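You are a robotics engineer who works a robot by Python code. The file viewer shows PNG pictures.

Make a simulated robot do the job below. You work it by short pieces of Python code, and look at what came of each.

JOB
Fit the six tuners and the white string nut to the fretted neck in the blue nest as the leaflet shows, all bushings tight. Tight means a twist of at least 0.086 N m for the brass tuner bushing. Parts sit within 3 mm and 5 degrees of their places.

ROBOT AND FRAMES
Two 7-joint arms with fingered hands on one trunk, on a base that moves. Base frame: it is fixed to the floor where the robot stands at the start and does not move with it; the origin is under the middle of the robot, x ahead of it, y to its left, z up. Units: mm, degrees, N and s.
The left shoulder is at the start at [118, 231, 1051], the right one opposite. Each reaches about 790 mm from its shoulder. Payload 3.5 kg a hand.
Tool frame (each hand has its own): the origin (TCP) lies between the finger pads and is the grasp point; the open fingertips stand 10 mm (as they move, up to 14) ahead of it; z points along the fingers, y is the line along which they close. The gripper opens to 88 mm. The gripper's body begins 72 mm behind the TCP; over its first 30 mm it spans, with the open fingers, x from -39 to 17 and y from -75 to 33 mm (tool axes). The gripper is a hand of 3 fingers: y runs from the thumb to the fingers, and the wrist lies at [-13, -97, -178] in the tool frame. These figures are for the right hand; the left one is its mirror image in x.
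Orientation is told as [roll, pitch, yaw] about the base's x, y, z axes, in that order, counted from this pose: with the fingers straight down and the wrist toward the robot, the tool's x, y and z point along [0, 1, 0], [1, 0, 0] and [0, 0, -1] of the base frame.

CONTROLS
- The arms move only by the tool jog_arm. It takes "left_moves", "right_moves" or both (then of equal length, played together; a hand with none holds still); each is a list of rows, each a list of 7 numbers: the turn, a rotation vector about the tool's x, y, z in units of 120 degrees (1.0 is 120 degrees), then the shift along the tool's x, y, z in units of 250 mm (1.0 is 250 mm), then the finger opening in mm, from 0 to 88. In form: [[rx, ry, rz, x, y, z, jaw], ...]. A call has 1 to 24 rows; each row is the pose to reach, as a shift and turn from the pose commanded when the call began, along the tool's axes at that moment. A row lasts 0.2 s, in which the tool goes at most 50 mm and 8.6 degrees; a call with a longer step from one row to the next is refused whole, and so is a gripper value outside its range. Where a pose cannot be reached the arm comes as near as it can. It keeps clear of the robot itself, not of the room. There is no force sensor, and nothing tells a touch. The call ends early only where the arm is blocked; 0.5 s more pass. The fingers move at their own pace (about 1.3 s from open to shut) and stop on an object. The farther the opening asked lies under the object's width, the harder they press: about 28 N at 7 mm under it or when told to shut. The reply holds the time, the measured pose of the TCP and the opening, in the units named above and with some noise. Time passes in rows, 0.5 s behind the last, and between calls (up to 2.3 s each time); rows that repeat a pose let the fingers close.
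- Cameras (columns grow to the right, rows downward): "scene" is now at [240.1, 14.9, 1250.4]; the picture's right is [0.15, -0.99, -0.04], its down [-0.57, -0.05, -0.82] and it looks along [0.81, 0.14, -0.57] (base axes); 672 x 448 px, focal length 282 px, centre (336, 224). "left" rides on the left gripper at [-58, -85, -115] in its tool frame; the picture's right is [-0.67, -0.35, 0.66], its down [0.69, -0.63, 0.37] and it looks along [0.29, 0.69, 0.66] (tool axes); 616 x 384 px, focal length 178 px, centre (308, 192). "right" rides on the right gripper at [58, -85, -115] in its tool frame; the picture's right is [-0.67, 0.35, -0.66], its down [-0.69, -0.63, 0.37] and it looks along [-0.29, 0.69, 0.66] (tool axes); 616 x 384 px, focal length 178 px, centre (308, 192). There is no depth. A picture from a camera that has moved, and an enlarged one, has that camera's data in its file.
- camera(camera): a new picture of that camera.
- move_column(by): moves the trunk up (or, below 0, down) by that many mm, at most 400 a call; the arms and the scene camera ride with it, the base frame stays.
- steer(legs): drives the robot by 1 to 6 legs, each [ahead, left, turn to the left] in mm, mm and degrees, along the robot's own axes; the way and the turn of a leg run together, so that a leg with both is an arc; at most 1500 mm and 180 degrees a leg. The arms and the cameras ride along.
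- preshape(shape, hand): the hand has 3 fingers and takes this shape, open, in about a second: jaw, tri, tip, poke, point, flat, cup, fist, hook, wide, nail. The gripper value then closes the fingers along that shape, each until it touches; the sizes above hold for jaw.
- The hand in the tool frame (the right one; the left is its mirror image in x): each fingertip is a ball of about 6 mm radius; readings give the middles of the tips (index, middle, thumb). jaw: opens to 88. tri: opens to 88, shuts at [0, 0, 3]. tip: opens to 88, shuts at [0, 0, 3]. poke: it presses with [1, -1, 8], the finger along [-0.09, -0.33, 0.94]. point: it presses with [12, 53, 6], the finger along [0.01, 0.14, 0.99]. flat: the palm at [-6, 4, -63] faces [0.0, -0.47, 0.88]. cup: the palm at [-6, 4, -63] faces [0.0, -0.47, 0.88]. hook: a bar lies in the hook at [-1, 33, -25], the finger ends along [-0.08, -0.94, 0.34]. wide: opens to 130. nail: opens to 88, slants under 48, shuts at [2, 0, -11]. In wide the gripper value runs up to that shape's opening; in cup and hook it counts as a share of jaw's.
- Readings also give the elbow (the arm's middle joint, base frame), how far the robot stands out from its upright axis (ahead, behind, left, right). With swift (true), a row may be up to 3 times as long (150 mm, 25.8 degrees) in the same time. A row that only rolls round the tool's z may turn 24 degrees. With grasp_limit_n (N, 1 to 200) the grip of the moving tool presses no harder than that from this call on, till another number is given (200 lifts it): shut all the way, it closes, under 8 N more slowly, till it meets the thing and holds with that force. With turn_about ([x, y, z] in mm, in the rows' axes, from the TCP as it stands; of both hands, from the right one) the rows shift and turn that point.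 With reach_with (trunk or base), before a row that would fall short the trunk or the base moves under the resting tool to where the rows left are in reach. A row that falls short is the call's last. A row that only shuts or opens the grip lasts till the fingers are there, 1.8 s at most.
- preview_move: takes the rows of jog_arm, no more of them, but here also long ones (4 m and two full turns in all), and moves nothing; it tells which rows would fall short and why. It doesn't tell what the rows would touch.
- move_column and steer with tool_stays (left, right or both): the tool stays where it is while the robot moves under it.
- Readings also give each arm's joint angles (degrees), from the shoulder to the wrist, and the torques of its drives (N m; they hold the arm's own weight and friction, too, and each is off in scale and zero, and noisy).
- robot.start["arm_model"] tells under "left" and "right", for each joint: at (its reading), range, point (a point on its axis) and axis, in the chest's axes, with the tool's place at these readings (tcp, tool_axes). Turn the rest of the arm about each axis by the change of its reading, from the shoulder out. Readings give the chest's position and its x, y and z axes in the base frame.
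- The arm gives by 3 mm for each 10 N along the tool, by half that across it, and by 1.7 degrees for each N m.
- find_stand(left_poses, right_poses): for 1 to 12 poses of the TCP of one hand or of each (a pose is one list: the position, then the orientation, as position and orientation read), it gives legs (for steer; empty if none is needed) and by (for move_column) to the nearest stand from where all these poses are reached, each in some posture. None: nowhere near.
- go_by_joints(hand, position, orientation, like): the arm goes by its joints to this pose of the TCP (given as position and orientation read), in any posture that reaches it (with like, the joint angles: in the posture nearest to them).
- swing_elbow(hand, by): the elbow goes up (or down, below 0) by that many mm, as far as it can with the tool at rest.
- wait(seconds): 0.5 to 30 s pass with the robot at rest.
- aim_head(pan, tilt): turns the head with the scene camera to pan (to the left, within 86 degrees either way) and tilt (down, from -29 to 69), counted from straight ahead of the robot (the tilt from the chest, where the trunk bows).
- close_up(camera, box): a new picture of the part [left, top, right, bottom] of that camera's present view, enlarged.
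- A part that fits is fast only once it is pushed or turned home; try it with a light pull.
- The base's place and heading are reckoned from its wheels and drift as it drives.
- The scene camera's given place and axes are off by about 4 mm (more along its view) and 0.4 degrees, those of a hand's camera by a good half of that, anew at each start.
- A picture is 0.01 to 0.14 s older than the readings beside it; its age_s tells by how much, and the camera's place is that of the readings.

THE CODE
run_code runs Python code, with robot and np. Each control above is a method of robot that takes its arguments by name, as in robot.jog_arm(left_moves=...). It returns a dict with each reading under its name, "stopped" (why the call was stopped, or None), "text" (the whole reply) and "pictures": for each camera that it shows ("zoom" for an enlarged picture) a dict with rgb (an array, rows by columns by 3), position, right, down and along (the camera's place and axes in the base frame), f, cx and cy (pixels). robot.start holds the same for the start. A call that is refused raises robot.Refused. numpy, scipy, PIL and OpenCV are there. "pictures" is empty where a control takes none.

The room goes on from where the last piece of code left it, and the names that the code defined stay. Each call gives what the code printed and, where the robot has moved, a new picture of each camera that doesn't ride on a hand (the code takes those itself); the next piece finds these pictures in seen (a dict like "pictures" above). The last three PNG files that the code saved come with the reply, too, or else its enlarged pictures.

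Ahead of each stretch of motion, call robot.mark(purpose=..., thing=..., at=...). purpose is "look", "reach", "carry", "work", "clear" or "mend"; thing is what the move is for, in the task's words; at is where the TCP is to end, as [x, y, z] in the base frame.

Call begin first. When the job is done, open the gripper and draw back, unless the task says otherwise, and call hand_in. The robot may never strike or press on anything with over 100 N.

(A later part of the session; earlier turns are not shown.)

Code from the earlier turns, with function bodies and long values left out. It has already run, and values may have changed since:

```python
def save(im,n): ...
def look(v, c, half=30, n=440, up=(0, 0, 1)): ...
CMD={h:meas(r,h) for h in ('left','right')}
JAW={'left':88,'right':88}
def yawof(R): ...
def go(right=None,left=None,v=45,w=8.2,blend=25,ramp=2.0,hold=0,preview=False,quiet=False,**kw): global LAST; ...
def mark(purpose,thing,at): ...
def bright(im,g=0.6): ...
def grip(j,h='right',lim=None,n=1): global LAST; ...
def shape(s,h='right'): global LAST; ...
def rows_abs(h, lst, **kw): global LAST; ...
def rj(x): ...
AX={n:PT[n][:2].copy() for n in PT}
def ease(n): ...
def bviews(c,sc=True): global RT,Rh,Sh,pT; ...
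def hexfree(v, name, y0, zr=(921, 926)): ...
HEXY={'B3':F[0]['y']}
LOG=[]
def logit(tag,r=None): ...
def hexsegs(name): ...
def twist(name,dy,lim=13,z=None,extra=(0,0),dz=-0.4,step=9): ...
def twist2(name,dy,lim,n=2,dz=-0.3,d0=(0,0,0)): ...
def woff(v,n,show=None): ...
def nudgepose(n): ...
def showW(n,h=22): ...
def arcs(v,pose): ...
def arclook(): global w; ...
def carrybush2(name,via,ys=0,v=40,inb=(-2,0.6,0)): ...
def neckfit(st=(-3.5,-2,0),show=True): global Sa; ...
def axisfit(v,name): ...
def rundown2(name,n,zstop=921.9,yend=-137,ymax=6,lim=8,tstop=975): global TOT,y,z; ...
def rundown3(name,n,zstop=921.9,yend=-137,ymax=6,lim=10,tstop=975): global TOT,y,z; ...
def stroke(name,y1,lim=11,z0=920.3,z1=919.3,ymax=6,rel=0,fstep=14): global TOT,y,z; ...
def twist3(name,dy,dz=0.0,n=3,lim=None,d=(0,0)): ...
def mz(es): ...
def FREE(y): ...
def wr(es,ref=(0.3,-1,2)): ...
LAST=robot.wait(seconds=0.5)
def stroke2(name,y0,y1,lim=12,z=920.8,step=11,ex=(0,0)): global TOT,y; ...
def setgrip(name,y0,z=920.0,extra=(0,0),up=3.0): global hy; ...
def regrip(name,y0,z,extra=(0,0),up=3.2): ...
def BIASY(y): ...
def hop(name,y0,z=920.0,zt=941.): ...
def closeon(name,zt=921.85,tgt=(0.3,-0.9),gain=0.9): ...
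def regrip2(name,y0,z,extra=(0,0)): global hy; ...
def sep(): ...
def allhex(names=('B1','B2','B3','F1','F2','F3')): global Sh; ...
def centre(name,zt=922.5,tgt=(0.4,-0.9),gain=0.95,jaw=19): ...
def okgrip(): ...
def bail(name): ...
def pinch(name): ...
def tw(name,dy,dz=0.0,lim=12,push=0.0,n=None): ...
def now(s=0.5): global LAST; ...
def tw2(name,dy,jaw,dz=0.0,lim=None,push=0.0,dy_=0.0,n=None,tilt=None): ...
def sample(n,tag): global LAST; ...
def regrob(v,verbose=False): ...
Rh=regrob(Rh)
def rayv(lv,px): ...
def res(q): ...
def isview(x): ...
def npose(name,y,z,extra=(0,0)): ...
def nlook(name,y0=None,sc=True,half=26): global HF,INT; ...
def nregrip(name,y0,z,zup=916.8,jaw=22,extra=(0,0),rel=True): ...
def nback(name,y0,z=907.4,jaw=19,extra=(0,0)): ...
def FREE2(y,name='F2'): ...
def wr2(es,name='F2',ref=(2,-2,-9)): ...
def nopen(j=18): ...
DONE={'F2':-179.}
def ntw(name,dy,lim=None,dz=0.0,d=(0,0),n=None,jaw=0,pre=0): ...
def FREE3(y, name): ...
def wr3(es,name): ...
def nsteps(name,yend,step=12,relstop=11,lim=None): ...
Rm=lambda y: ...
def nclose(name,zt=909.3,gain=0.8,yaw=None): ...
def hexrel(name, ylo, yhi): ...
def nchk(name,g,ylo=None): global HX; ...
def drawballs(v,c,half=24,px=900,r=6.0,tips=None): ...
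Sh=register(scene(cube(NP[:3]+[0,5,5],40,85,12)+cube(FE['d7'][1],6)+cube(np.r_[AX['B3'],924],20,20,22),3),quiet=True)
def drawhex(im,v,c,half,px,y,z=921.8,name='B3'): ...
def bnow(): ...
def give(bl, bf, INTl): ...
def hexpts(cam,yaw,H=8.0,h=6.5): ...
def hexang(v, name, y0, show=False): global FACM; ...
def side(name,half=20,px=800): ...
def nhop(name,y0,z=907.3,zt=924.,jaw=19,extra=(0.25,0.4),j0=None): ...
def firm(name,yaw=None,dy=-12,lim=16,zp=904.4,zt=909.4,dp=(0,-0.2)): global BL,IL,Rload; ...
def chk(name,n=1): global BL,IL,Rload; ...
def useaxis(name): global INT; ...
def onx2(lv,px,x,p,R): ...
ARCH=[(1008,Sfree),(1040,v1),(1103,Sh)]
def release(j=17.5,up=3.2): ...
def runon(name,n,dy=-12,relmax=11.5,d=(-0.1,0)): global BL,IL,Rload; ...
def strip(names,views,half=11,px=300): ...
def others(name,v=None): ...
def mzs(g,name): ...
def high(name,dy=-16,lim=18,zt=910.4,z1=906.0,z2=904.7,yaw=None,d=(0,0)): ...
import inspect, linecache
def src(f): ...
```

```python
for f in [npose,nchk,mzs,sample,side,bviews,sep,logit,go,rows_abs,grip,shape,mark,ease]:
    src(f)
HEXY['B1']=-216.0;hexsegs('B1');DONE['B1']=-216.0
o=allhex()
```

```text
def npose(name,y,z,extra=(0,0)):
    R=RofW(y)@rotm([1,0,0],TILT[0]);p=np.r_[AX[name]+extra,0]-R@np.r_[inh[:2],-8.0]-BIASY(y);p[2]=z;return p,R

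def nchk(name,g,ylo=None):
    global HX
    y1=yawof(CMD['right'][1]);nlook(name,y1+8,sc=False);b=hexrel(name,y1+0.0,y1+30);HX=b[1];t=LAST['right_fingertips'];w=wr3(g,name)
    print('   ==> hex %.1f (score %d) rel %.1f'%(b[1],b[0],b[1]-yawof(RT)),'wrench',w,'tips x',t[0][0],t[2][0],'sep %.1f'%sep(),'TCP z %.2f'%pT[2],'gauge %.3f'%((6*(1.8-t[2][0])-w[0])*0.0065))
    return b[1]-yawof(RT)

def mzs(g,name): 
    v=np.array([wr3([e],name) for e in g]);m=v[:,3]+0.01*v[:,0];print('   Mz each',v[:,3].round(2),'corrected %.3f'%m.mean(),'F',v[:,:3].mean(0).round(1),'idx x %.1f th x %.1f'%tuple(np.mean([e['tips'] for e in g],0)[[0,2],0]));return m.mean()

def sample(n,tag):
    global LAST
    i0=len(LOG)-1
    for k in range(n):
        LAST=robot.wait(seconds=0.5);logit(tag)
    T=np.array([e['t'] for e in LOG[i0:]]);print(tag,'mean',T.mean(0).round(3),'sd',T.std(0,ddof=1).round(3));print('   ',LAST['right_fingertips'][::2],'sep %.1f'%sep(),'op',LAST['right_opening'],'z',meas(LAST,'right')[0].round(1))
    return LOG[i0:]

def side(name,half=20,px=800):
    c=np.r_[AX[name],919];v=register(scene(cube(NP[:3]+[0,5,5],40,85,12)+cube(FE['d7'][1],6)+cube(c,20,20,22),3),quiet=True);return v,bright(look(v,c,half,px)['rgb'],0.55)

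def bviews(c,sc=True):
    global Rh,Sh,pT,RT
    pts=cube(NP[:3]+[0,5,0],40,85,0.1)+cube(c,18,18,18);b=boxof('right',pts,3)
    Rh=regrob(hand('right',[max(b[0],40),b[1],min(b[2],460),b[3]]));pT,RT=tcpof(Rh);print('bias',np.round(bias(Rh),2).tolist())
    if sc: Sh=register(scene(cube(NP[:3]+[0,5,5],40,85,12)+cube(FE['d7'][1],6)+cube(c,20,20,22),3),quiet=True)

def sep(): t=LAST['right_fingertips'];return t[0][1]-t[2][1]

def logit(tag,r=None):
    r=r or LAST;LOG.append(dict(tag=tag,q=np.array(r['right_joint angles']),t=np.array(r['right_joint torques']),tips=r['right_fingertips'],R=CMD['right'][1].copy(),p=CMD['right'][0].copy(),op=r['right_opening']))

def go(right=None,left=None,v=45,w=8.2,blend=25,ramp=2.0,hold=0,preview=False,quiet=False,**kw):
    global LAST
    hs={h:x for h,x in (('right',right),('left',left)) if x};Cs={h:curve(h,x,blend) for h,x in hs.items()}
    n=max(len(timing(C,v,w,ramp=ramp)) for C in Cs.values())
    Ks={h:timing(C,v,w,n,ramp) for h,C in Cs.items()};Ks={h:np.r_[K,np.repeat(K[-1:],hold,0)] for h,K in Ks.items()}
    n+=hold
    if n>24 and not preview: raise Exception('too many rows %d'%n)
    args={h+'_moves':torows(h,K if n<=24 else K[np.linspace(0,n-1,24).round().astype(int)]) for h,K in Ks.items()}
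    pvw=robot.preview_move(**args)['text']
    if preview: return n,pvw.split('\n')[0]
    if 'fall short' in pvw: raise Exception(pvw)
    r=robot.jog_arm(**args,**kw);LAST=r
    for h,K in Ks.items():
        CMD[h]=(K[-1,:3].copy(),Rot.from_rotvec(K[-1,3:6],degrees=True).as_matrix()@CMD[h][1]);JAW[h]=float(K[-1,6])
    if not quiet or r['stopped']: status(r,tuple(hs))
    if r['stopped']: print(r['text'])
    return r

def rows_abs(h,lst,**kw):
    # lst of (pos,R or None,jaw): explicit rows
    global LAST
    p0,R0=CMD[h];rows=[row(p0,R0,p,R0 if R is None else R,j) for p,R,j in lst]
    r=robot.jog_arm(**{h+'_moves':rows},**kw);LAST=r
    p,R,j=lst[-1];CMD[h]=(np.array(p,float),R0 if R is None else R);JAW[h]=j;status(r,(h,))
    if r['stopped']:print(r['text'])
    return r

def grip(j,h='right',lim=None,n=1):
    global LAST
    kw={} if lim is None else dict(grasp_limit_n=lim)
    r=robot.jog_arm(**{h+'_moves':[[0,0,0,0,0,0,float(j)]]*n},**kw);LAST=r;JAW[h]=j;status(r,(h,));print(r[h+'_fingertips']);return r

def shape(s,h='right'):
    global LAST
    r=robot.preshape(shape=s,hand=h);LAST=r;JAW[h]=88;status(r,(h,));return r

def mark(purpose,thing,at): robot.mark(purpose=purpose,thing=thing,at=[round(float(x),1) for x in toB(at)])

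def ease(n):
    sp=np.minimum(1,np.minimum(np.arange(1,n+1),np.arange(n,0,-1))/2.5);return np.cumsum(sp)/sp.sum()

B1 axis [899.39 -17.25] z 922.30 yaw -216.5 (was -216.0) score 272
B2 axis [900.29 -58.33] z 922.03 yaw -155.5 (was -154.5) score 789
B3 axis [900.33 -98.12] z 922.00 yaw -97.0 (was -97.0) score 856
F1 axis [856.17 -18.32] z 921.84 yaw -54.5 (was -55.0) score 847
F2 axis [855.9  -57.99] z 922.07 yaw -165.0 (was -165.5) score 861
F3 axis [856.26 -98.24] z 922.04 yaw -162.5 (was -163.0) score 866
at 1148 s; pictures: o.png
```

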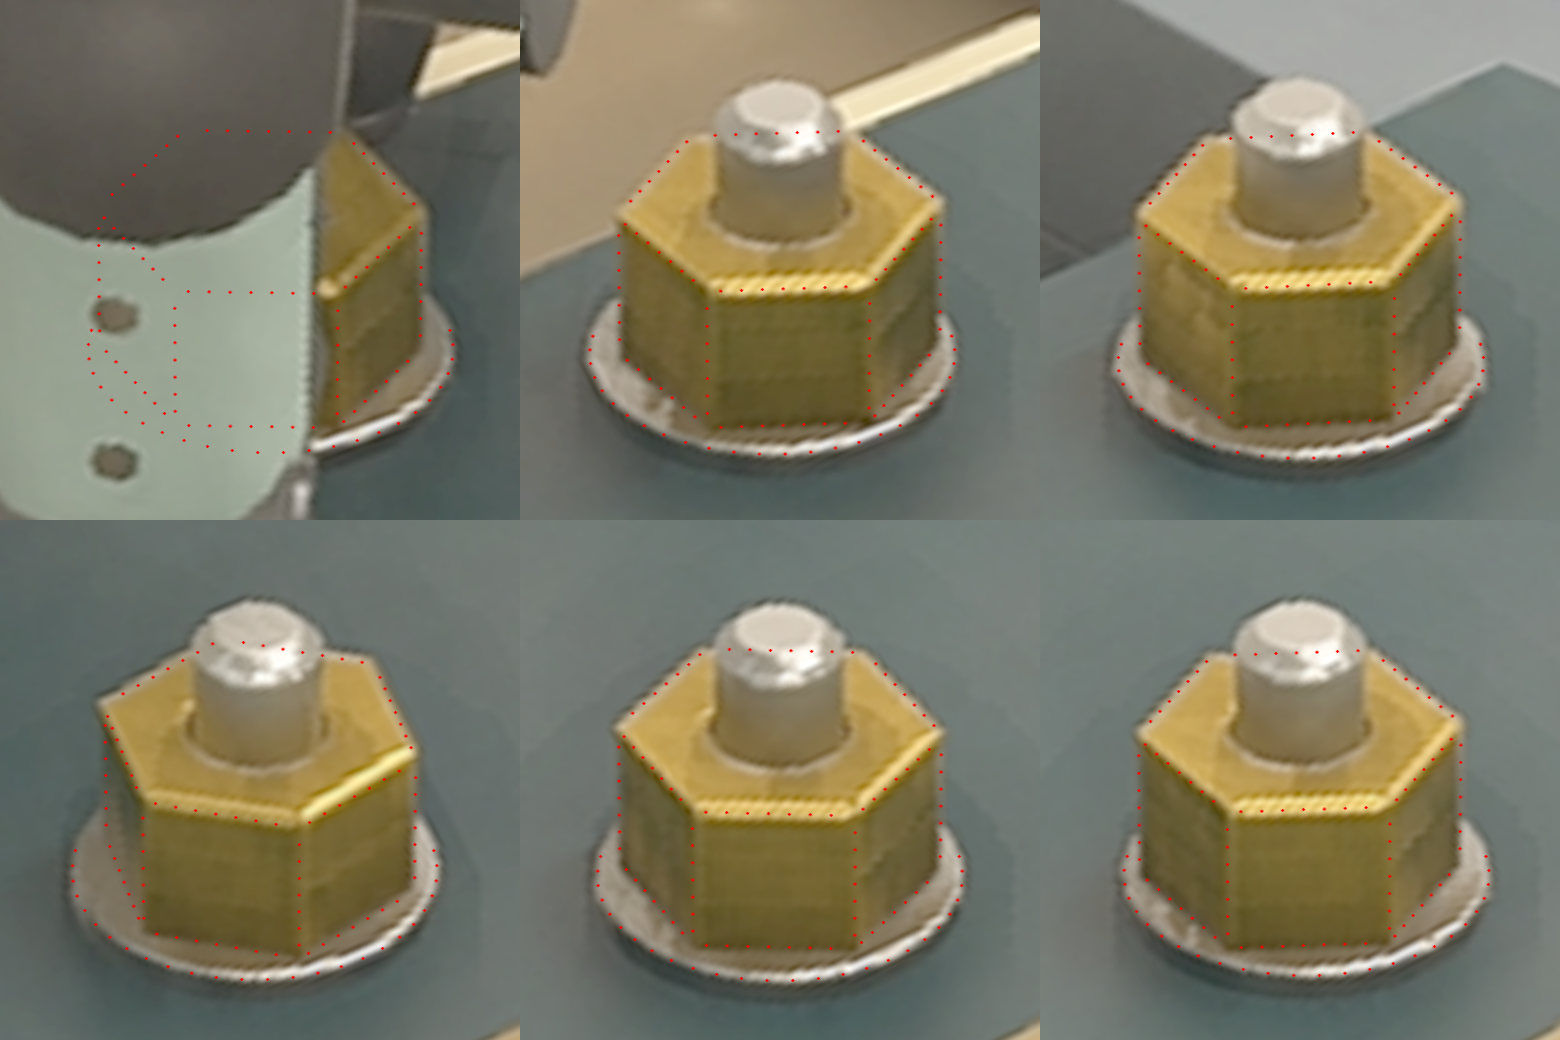

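```python
ks=[k for k in linecache.cache if k.startswith('code')]
ks=sorted(ks,key=lambda k:int(''.join(c for c in k if c.isdigit()) or 0))
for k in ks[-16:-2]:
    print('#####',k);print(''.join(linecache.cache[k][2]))
for e in LOG[-40:]:
    print(e['tag'],'yaw %.1f'%yawof(e['R']),'z %.1f'%e['p'][2],'op',e['op'],e['tips'][0],e['tips'][2],e['t'][4:])
```

```text
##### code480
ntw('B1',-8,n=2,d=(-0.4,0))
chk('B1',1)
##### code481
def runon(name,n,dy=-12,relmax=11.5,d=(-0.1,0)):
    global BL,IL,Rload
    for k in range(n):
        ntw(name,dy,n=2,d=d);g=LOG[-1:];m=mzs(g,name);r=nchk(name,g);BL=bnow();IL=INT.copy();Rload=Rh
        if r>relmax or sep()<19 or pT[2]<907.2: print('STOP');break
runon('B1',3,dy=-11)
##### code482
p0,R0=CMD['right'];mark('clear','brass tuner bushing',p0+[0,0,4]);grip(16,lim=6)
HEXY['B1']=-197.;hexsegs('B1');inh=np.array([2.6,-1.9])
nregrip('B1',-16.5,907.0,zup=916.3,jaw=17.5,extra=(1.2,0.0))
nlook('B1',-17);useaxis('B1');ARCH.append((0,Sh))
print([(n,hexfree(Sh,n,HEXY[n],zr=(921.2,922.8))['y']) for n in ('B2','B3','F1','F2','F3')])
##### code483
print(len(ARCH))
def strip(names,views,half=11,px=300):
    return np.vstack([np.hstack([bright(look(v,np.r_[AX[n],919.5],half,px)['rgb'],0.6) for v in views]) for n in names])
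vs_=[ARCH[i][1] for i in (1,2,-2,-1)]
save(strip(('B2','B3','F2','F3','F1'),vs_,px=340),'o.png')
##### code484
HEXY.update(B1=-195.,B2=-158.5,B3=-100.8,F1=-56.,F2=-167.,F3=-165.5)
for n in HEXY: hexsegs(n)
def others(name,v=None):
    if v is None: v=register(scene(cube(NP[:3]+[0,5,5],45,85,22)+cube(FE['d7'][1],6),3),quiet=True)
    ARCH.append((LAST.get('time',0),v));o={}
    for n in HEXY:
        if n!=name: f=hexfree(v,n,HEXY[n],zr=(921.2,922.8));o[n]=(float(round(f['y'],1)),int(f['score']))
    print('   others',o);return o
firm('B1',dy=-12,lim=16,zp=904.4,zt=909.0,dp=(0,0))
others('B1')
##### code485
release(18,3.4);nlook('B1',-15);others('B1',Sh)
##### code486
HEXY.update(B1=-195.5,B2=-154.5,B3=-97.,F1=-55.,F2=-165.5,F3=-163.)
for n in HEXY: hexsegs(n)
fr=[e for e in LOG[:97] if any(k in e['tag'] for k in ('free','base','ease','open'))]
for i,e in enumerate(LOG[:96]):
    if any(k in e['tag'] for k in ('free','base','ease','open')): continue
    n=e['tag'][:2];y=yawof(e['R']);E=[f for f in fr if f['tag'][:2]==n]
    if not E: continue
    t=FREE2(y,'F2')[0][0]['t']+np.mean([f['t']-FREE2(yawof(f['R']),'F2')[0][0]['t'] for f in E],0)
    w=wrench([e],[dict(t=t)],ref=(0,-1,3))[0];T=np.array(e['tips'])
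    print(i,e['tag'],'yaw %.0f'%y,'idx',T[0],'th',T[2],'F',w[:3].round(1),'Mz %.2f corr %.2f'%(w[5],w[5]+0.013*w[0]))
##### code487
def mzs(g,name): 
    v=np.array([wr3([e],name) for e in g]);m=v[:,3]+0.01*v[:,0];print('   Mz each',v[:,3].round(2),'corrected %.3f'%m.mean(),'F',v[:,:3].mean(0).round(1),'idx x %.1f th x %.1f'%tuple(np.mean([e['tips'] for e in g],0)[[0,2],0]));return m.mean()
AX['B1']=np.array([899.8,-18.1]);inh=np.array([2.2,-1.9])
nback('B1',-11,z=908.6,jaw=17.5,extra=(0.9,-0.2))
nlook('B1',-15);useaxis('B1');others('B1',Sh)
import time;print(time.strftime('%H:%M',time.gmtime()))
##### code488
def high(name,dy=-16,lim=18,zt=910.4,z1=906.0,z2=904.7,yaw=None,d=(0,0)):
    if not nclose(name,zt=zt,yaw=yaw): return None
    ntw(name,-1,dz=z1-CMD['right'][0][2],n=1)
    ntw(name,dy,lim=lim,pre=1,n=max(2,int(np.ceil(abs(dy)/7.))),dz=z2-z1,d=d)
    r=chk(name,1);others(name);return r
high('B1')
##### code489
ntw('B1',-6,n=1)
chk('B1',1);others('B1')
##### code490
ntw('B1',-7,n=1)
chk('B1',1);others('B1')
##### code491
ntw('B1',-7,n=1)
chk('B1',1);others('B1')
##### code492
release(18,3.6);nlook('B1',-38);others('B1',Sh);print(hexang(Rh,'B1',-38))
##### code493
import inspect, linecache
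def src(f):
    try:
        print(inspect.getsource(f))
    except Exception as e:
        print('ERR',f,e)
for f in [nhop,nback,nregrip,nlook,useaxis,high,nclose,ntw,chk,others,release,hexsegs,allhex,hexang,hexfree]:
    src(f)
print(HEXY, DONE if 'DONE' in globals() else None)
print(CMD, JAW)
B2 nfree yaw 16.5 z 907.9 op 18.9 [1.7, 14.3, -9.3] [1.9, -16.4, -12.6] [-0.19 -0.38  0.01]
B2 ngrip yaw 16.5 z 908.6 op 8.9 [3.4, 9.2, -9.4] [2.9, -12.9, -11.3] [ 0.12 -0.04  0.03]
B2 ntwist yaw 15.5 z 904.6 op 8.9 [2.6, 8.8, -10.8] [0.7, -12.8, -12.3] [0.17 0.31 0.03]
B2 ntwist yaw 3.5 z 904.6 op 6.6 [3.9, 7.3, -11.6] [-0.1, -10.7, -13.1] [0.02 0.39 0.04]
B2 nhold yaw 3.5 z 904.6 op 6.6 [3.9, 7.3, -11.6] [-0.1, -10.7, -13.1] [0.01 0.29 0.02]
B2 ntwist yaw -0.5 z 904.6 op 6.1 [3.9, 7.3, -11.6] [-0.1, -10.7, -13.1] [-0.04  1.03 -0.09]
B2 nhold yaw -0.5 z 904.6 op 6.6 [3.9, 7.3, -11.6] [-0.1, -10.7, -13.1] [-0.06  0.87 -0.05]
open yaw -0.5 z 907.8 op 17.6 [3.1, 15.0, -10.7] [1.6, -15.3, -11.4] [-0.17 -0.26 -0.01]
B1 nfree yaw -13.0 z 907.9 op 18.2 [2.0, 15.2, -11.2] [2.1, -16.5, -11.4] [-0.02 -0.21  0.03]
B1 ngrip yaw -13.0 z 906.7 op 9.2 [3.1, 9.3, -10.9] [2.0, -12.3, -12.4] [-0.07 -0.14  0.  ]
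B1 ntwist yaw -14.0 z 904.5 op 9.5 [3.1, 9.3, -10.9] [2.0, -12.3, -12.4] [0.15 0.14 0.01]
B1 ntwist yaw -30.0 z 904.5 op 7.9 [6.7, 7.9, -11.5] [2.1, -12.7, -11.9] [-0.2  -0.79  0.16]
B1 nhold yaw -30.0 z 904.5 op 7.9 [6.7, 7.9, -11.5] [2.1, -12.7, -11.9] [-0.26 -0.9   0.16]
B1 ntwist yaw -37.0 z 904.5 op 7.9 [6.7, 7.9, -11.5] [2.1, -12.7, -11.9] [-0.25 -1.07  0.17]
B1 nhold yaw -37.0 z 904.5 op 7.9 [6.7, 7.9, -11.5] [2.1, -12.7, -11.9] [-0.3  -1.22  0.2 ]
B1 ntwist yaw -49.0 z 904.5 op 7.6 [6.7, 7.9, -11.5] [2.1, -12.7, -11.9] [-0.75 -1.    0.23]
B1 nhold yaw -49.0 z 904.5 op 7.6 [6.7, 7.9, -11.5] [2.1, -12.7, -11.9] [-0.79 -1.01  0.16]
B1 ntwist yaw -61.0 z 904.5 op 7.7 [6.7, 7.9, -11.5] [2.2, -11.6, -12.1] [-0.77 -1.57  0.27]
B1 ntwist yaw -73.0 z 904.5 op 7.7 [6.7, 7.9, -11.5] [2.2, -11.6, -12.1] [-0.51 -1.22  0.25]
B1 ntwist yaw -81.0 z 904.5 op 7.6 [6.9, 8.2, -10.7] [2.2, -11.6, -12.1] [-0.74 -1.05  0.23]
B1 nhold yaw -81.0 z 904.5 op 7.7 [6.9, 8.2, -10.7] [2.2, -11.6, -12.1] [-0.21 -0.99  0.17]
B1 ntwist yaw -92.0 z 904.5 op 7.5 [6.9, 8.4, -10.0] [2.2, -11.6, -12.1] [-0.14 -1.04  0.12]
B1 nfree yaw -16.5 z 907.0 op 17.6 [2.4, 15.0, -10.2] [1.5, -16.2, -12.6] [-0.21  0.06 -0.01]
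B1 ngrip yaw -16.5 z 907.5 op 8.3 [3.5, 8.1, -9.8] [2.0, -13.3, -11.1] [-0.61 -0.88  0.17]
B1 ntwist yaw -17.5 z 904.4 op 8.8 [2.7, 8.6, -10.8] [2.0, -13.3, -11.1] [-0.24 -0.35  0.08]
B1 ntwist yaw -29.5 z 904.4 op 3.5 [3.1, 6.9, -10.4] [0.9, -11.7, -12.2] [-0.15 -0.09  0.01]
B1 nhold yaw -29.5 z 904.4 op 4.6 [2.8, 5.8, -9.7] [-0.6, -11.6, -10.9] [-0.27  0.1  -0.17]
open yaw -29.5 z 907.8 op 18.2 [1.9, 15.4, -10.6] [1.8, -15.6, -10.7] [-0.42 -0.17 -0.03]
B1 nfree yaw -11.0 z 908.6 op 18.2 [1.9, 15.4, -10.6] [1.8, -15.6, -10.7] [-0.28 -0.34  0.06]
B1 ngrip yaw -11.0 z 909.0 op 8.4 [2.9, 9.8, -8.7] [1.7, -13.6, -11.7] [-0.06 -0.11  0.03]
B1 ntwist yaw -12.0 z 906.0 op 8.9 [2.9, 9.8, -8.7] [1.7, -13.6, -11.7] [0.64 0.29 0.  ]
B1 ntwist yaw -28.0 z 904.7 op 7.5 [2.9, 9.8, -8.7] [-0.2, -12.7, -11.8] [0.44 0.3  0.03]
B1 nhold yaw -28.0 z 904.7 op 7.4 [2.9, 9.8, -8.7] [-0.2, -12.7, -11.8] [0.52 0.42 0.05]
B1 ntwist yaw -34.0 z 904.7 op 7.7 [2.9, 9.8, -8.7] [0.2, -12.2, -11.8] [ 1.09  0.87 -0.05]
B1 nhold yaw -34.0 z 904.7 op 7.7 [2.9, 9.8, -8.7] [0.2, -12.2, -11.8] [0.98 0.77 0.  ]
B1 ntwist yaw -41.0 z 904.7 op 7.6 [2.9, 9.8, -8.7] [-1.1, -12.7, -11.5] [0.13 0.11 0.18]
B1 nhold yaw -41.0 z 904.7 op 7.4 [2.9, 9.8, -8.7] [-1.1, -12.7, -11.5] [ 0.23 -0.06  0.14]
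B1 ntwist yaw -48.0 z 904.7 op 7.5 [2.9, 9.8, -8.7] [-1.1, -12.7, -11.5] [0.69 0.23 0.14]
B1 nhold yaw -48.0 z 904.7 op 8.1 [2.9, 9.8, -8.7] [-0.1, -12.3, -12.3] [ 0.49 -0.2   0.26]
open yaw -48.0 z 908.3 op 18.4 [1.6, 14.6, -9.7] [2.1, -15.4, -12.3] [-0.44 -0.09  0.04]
at 1148 s; pictures: none, as the robot has not moved
```

```python
nhop('F1',10,z=908.6,jaw=17.5,extra=(0.8,0),j0=17.5)
useaxis('F1');others('F1',Sh)
```

```text
right t 1150.7 p [857.66 -19.81 910.1 ] yaw 10.2 err [-1.82  0.13  1.5 ] [0.   0.   0.15] open 18.4 
[10.77, 0.1, 6.68, -1.34, -0.28, -0.27, 0.08] [124.9, 91.0, -109.4, 119.1, -121.0, 53.8, -140.3]
reg [ 0.65  0.38 -0.18 -0.06  0.02 -0.02] [0.12 0.23 0.2 ] score 104 n 15 alt None
bias [[-1.19, 0.32, 1.7], [-0.06, 0.02, 0.13]]
TCP [858.29 -19.62 910.3 ] yaw 10.1 axis in tool [ 2.18 -1.91 -8.27] | hex [(-52.0, 921.87, 508), (-52.5, 921.93, 575)] | op 18.4 [[1.6, 14.6, -9.7], [-7.8, -3.5, -39.9], [2.1, -15.4, -12.3]]
[array([856.22, -18.23]), array([856.29, -18.17])]
axis [856.29 -18.17] in tool [ 1.77 -1.43 -8.26]
   others {'B3': (-106.5, 28), 'B2': (-155.0, 121), 'B1': (-220.0, 311), 'F3': (-165.0, 480), 'F2': (-198.5, 0)}
at 1151 s; pictures: scene, o.png
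```

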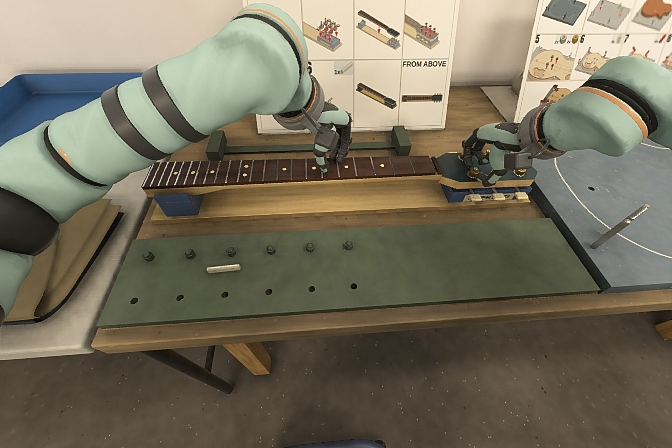

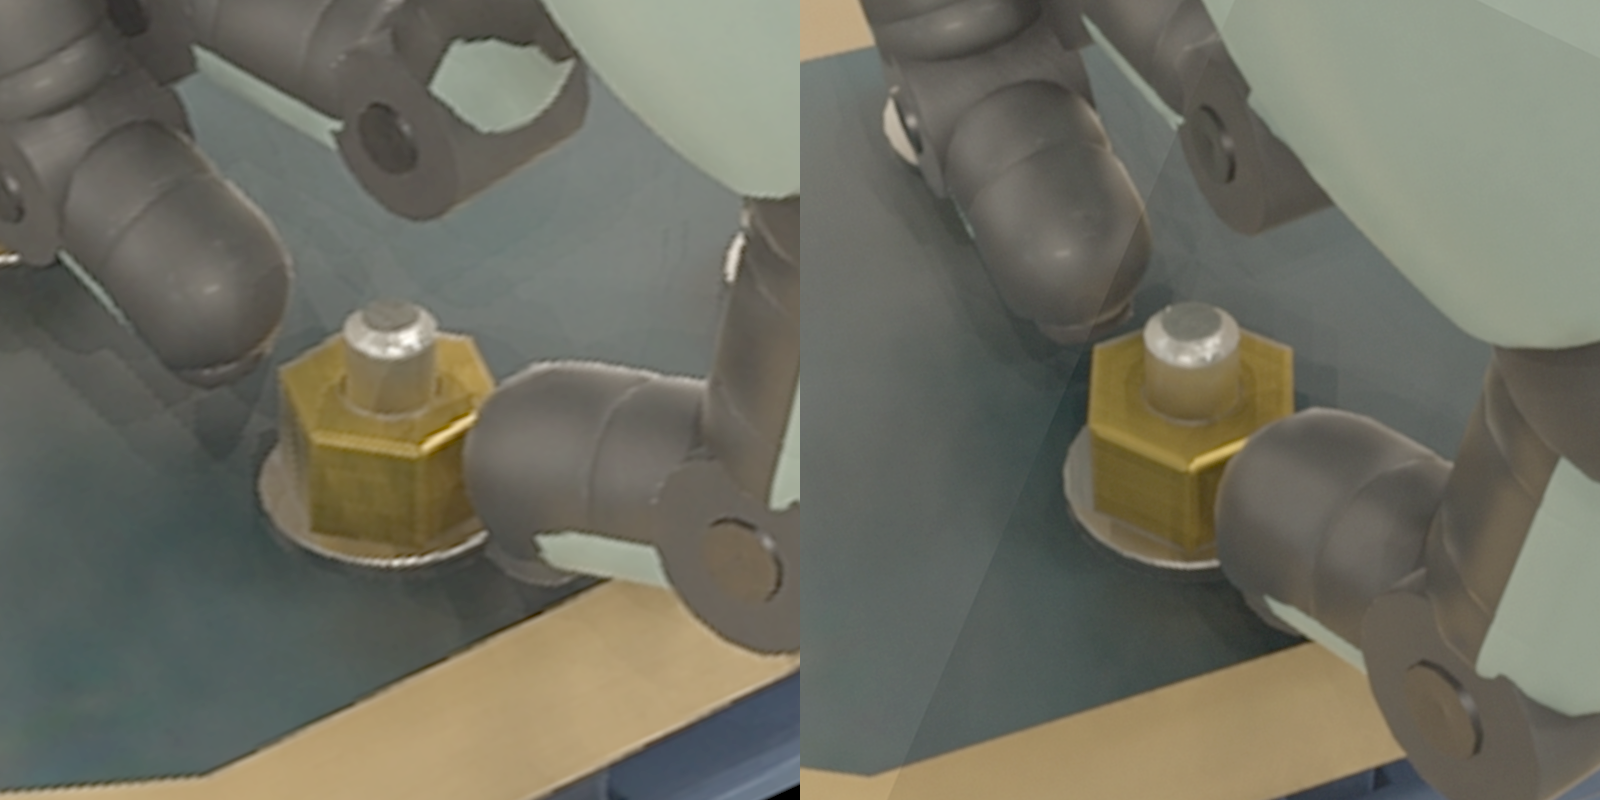

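```python
high('F1')
```

```text
right t 1152.1 p [858.67 -19.21 908.9 ] yaw 10.1 err [-1.24  1.    0.21] [0.   0.   0.05] open 9.2 
   closed [[2.5, 9.1, -11.2], [-7.7, -3.2, -44.0], [2.1, -12.3, -12.2]] sep 21.4 OK
right t 1152.6 p [858.78 -19.29 908.7 ] yaw 9.0 err [-1.09  0.97  2.7 ] [-0.08 -0.11  0.05] open 8.7 
    [[3.3, 7.6, -11.7], [2.1, -12.3, -12.2]] sep 19.9 [7.55, -1.32, 4.29, -0.33, 0.4, 0.19, 0.05]
right t 1153.8 p [858.43 -19.05 908.7 ] yaw -6.7 err [-1.    1.74  4.  ] [0.31 0.06 0.36] open 6.2 
    [[2.8, 5.2, -11.6], [1.0, -11.8, -12.0]] sep 17.0 [6.06, -0.97, 2.89, -0.42, 0.46, 0.68, -0.09]
F1 nhold mean [ 6.465 -0.66   2.67  -0.525  0.475  0.635 -0.035] sd [0.573 0.438 0.311 0.148 0.021 0.064 0.078]
    [[2.8, 5.2, -11.6], [1.0, -11.8, -12.0]] sep 17.0 op 6.2 z [858.4 -19.1 908.7]
   Mz each [0.06 0.16] corrected 0.095 F [-1.8 -1.   9.8] idx x 2.8 th x 1.0
reg [ 0.25 -0.7   0.38 -0.06  0.03  0.03] [0.14 0.2  0.22] score 81 n 13 alt (48, array([ 0.5, -0.9, -0.1]))
bias [[-0.47, 1.31, 5.25], [0.25, 0.09, 0.39]]
TCP [858.96 -19.48 909.95] yaw -6.6 axis in tool [ 1.28 -3.09 -8.65] | hex [(1.500000000000008, 921.54, 269)] | op 6.2 [[2.8, 5.2, -11.6], [-6.9, -2.0, -50.1], [1.0, -11.8, -12.0]]
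   ==> hex 2.0 (score 267) rel 8.6 wrench [-1.77  -1.045  9.837  0.113] tips x 2.8 1.0 sep 17.0 TCP z 909.95 gauge 0.043
   others {'B3': (-95.0, 474), 'B2': (-187.5, 0), 'B1': (-217.5, 659), 'F3': (-162.0, 877), 'F2': (-162.5, 369)}
at 1154 s; pictures: scene, o.png
```

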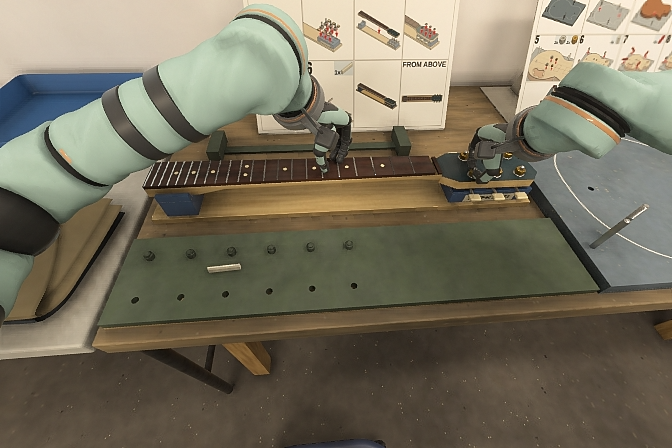

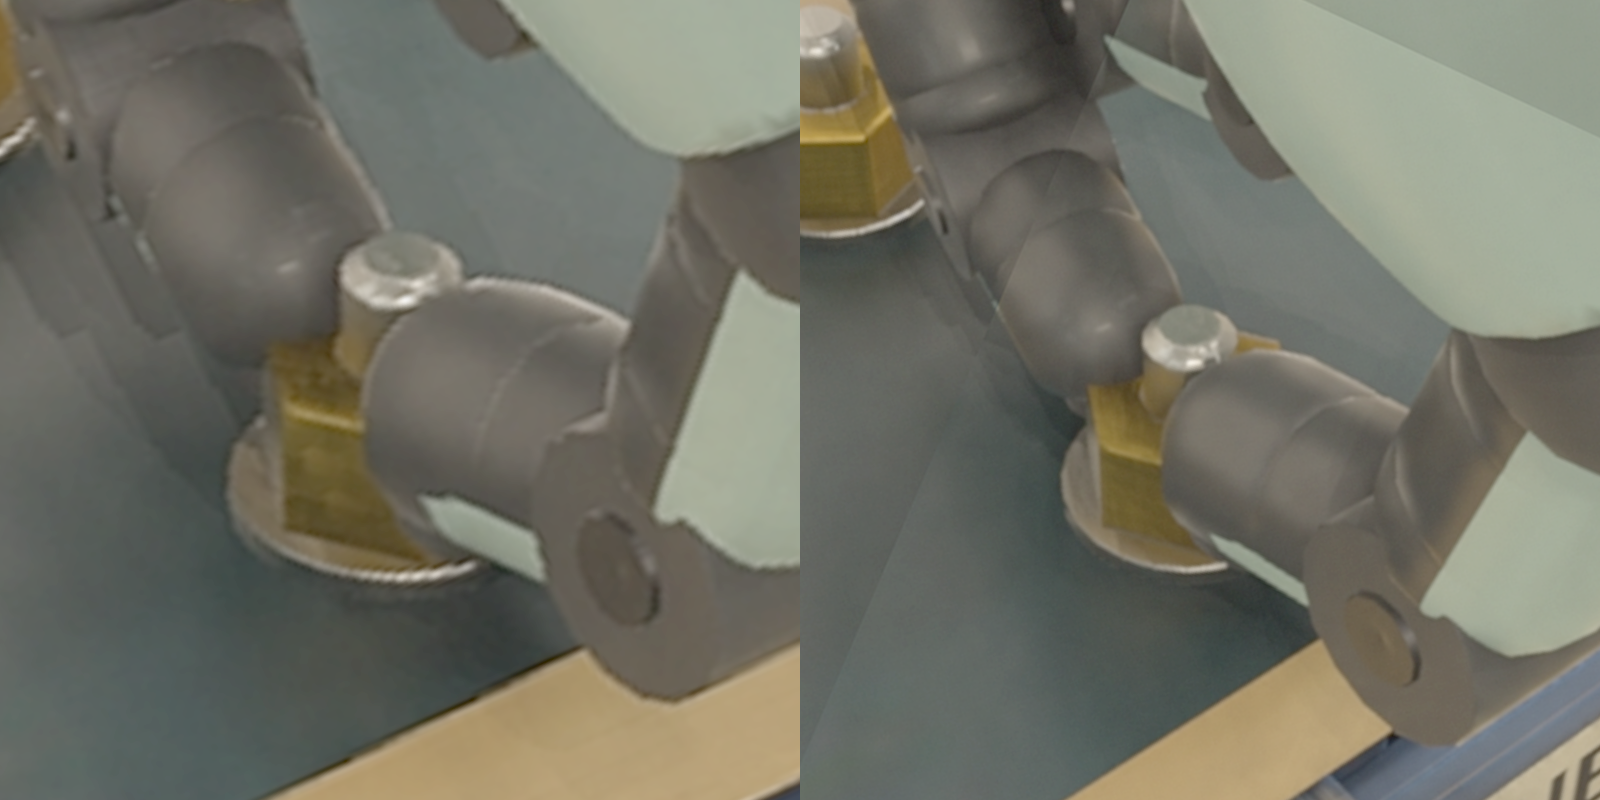

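```python
print(len(ARCH))
ims=[bright(look(ARCH[i][1],np.r_[AX['B1'],919],17,600)['rgb'],0.55) for i in (-7,-5)]+[bright(look(ARCH[-1][1],np.r_[AX['F1'],919],17,600)['rgb'],0.55)]
save(np.hstack(ims),'o.png')
print(LAST['text'])
```

```text
18
time: 1154.3
left_position: [900.6, 46.9, 930.5]
left_orientation: [-0.1, -0.1, -50.8]
left_opening: 20.3
left_shape: jaw
left_fingertips: [[-5.2, 15.9, 4.3], [8.4, 16.1, 2.7], [-0.6, -15.9, 2.2]]
left_joint angles: [94.4, 35.6, -51.4, 93.7, 91.7, -93.3, 61.7]
left_joint torques: [14.31, 4.06, 5.33, 0.54, -0.07, 0.27, 0.06]
left_elbow: [797.5, 400.8, 1020.6]
right_position: [839.5, -180.3, 908.7]
right_orientation: [0.3, -1.9, -17.5]
right_opening: 6.2
right_shape: nail
right_fingertips: [[2.8, 5.2, -11.6], [-6.9, -2.0, -50.1], [1.0, -11.8, -12.0]]
right_joint angles: [125.4, 87.2, -108.8, 120.8, -132.5, 67.5, -121.9]
right_joint torques: [6.87, -0.35, 2.45, -0.63, 0.49, 0.59, 0.02]
right_elbow: [507.7, -324.4, 1162.7]
trunk travel left (down, up): [-124.0, 330.0]
robot x, y, heading: [338.6, 184.2, -10.9]
stands out: [627.0, 261.0, 360.0, 549.0]
chest position: [393.7, 177.6, 1039.3]
chest axes: [[0.9425, -0.1775, -0.2833], [0.1851, 0.9827, 0.0003], [0.2784, -0.0527, 0.959]]
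head pan, tilt: [-5.0, 35.9]
at 1154 s; pictures: o.png
```

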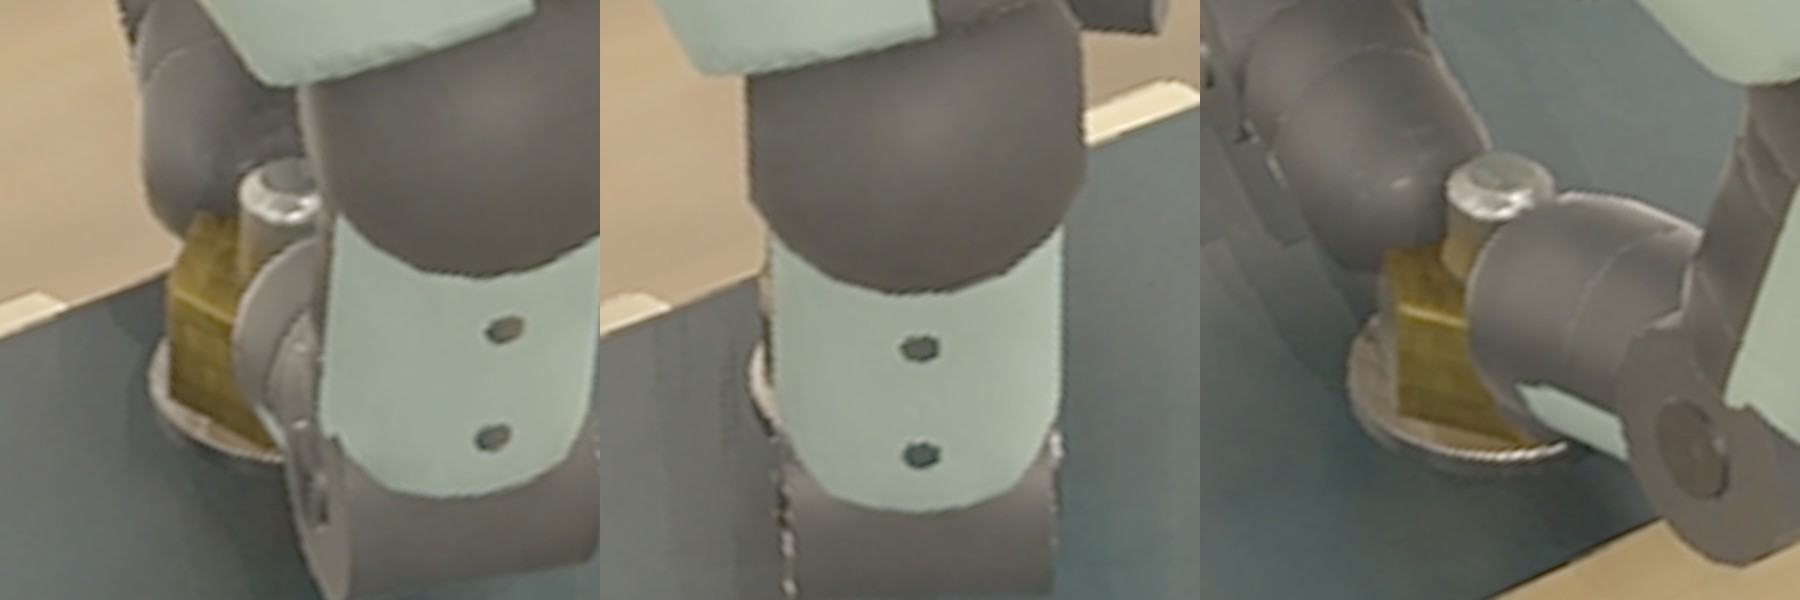

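```python
ntw('F1',-7,n=1)
chk('F1',1);others('F1')
```

```text
right t 1155.0 p [858.25 -19.19 908.8 ] yaw -13.7 err [-0.96  1.73  4.1 ] [ 0.19 -0.05  0.36] open 5.9 
    [[2.8, 5.2, -11.6], [1.0, -11.8, -12.0]] sep 17.0 [7.69, -0.25, 2.54, -1.18, 0.33, 0.85, 0.03]
F1 nhold mean [ 7.605 -0.19   2.44  -1.06   0.375  0.695  0.02 ] sd [0.12  0.085 0.141 0.17  0.064 0.219 0.014]
    [[2.8, 5.2, -11.6], [1.0, -11.8, -12.0]] sep 17.0 op 5.9 z [858.3 -19.2 908.8]
   Mz each [0.23 0.15] corrected 0.161 F [-2.8 -0.2  8.7] idx x 2.8 th x 1.0
reg [ 0.87 -0.28  0.18 -0.05 -0.    0.06] [0.14 0.21 0.25] score 71 n 12 alt (13, array([-0.7, -0.7,  0.2]))
bias [[-0.34, 1.07, 5.12], [0.14, -0.05, 0.42]]
TCP [858.87 -19.85 909.82] yaw -13.6 axis in tool [ 1.23 -3.19 -8.8 ] | hex [(-4.499999999999989, 921.64, 269)] | op 5.9 [[2.8, 5.2, -11.6], [-6.9, -2.0, -50.1], [1.0, -11.8, -12.0]]
   ==> hex -3.5 (score 266) rel 10.1 wrench [-2.752 -0.232  8.677  0.188] tips x 2.8 1.0 sep 17.0 TCP z 909.82 gauge 0.049
   others {'B3': (-96.5, 261), 'B2': (-187.5, 0), 'B1': (-217.5, 707), 'F3': (-161.5, 856), 'F2': (-163.5, 483)}
at 1155 s; pictures: scene, o.png
```

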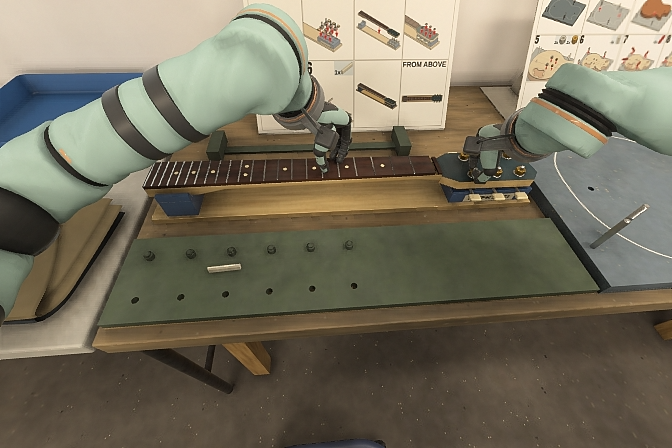

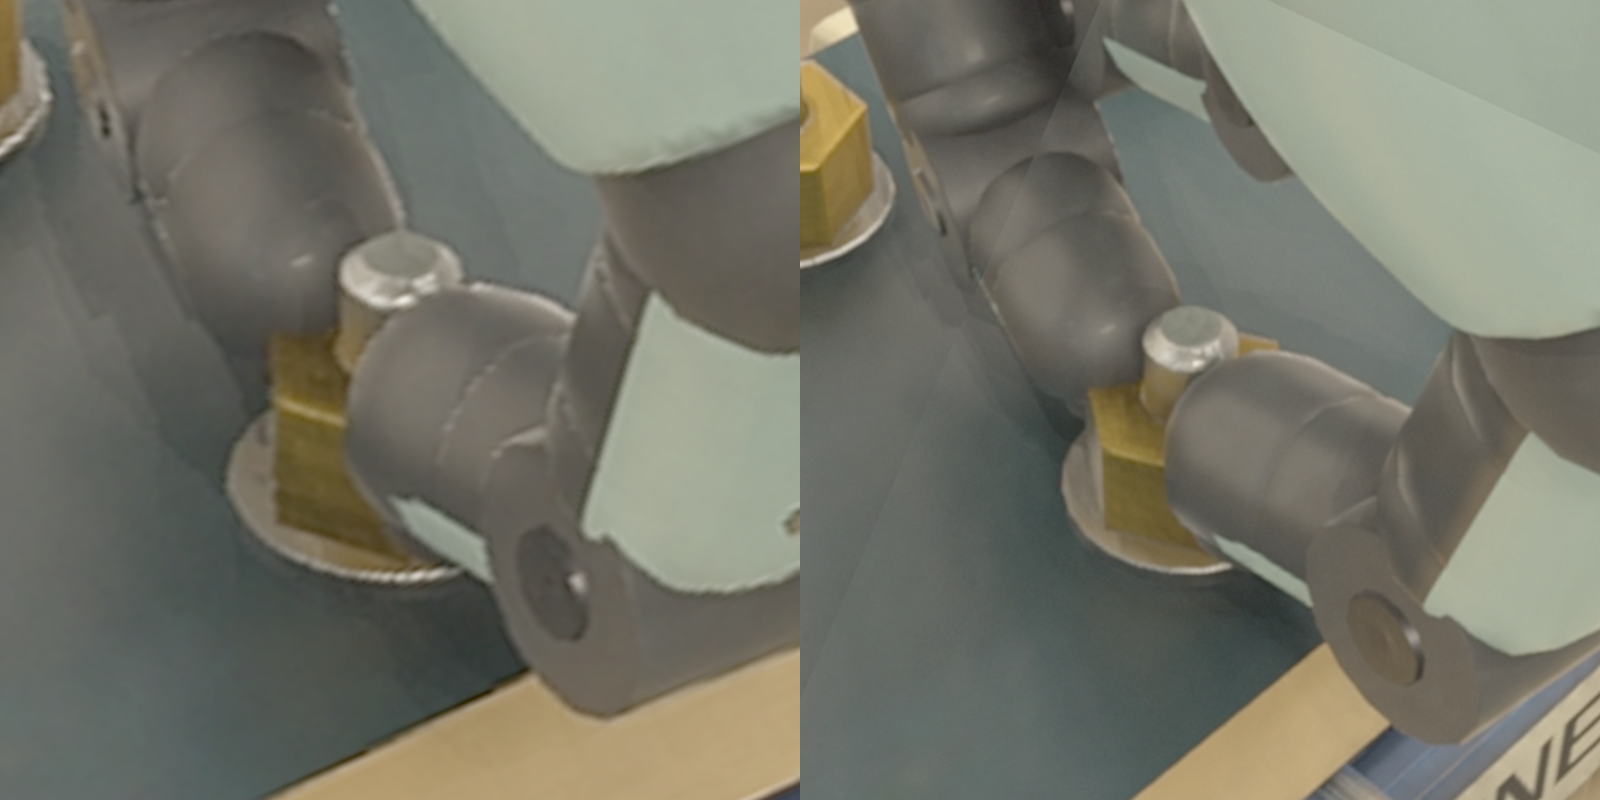

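```python
ntw('F1',-7,n=1)
chk('F1',1);others('F1')
```

```text
right t 1156.1 p [858.09 -20.44 909.5 ] yaw -20.7 err [-0.88  0.57  4.8 ] [ 0.28 -0.11  0.36] open 5.5 
    [[3.0, 6.7, -10.6], [0.1, -11.1, -12.0]] sep 17.8 [7.24, -0.63, 2.14, -0.08, 0.81, 1.05, -0.03]
F1 nhold mean [ 7.245 -0.395  2.135  0.025  0.8    0.955 -0.06 ] sd [0.007 0.332 0.007 0.148 0.014 0.134 0.042]
    [[3.0, 6.7, -10.6], [0.1, -11.1, -12.0]] sep 17.8 op 5.5 z [858.1 -20.4 909.5]
   Mz each [0.22 0.12] corrected 0.128 F [-4.  -3.   8.5] idx x 3.0 th x 0.1
reg [ 0.4   0.32  0.72 -0.07  0.04  0.06] [0.15 0.19 0.22] score 70 n 12 alt (55, array([ 0.6, -0.6,  0.2]))
bias [[-0.6, 1.13, 5.4], [0.21, -0.06, 0.42]]
TCP [858.36 -19.88 910.1 ] yaw -20.6 axis in tool [ 1.01 -2.87 -8.5 ] | hex [(-10.49999999999999, 921.44, 246)] | op 5.5 [[3.0, 6.7, -10.6], [-6.9, -2.0, -50.1], [0.1, -11.1, -12.0]]
   ==> hex -10.5 (score 246) rel 10.1 wrench [-4.041 -2.961  8.516  0.169] tips x 3.0 0.1 sep 17.8 TCP z 910.10 gauge 0.093
   others {'B3': (-73.0, 60), 'B2': (-187.5, 0), 'B1': (-218.0, 825), 'F3': (-161.0, 855), 'F2': (-161.0, 622)}
at 1157 s; pictures: scene, o.png
```

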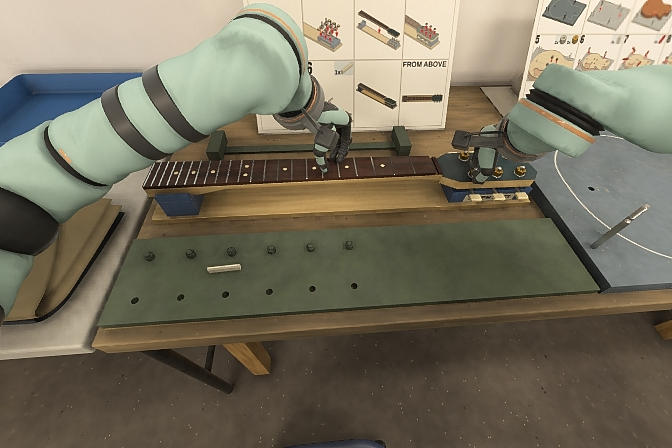

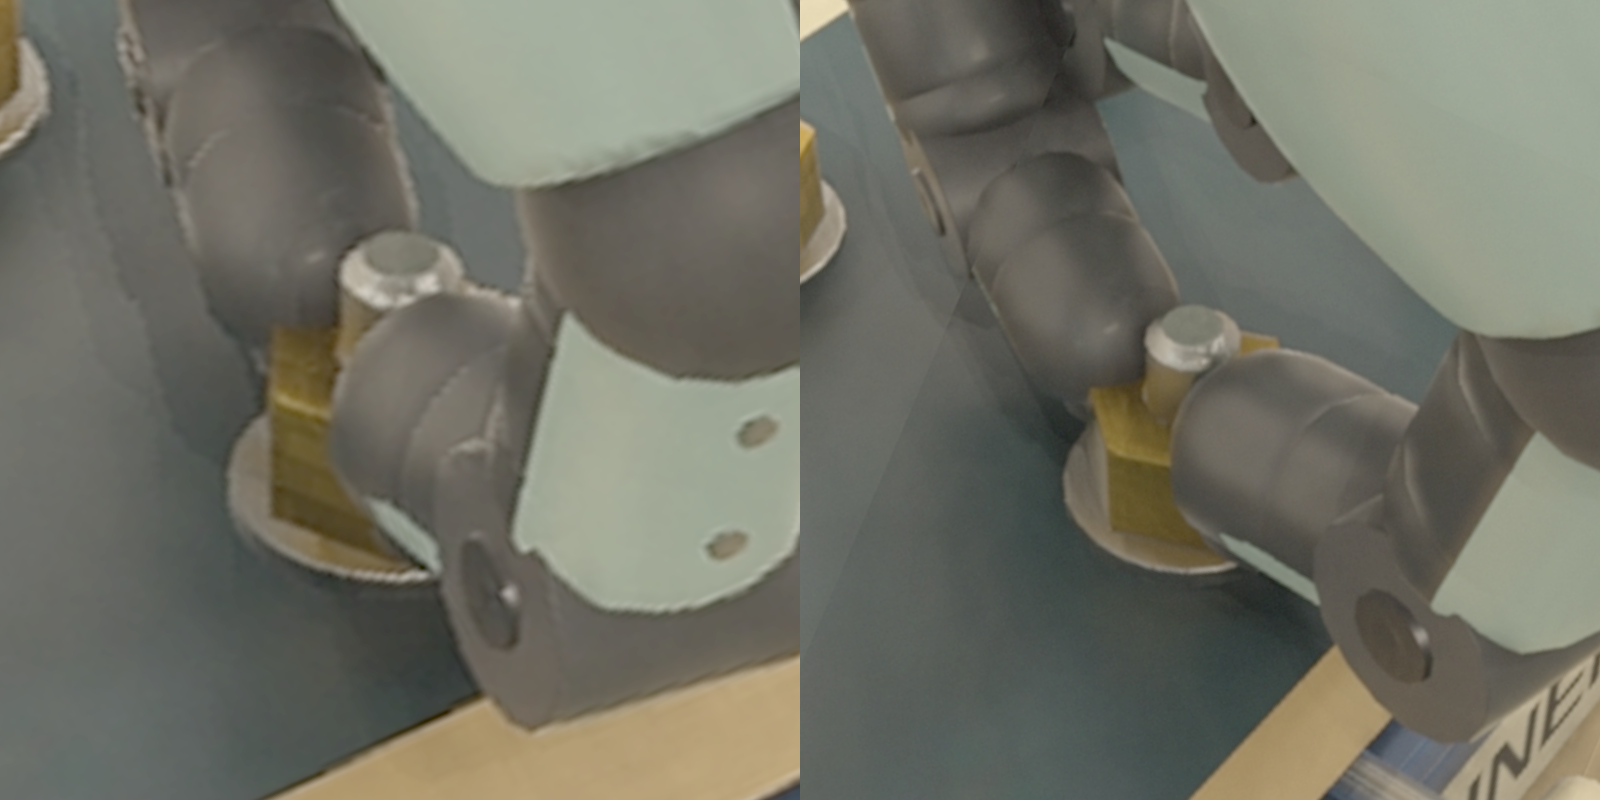

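```python
ntw('F1',-8,n=1)
chk('F1',1);others('F1')
```

```text
right t 1157.1 p [857.89 -20.48 909.6 ] yaw -28.3 err [-0.78  0.59  4.9 ] [ 0.08 -0.27  0.66] open 5.6 
    [[3.0, 6.7, -10.6], [0.1, -11.1, -12.0]] sep 17.8 [8.24, 0.23, 1.93, -0.53, 0.61, 0.98, 0.0]
F1 nhold mean [ 7.745  0.425  1.95  -0.475  0.705  1.04  -0.01 ] sd [0.7   0.276 0.028 0.078 0.134 0.085 0.014]
    [[3.0, 6.7, -10.6], [0.1, -11.1, -12.0]] sep 17.8 op 5.6 z [857.9 -20.6 909.6]
   Mz each [0.23 0.24] corrected 0.183 F [-5.  -1.3  8.2] idx x 3.0 th x 0.1
reg [ 0.66  0.12 -0.05 -0.04  0.    0.05] [0.15 0.19 0.22] score 68 n 14 alt (48, array([-0.2,  0.8,  1. ]))
bias [[-0.46, 0.81, 5.09], [-0.05, -0.22, 0.7]]
TCP [858.21 -20.25 909.79] yaw -28.3 axis in tool [ 0.96 -2.97 -8.83] | hex [(-14.99999999999999, 921.63, 265)] | op 5.6 [[3.0, 6.7, -10.6], [-6.9, -2.0, -50.1], [0.1, -11.1, -12.0]]
   ==> hex -15.0 (score 265) rel 13.3 wrench [-5.03  -1.254  8.178  0.234] tips x 3.0 0.1 sep 17.8 TCP z 909.79 gauge 0.099
   others {'B3': (-74.5, 37), 'B2': (-187.5, 0), 'B1': (-217.5, 768), 'F3': (-161.5, 834), 'F2': (-164.0, 886)}
at 1158 s; pictures: scene, o.png
```

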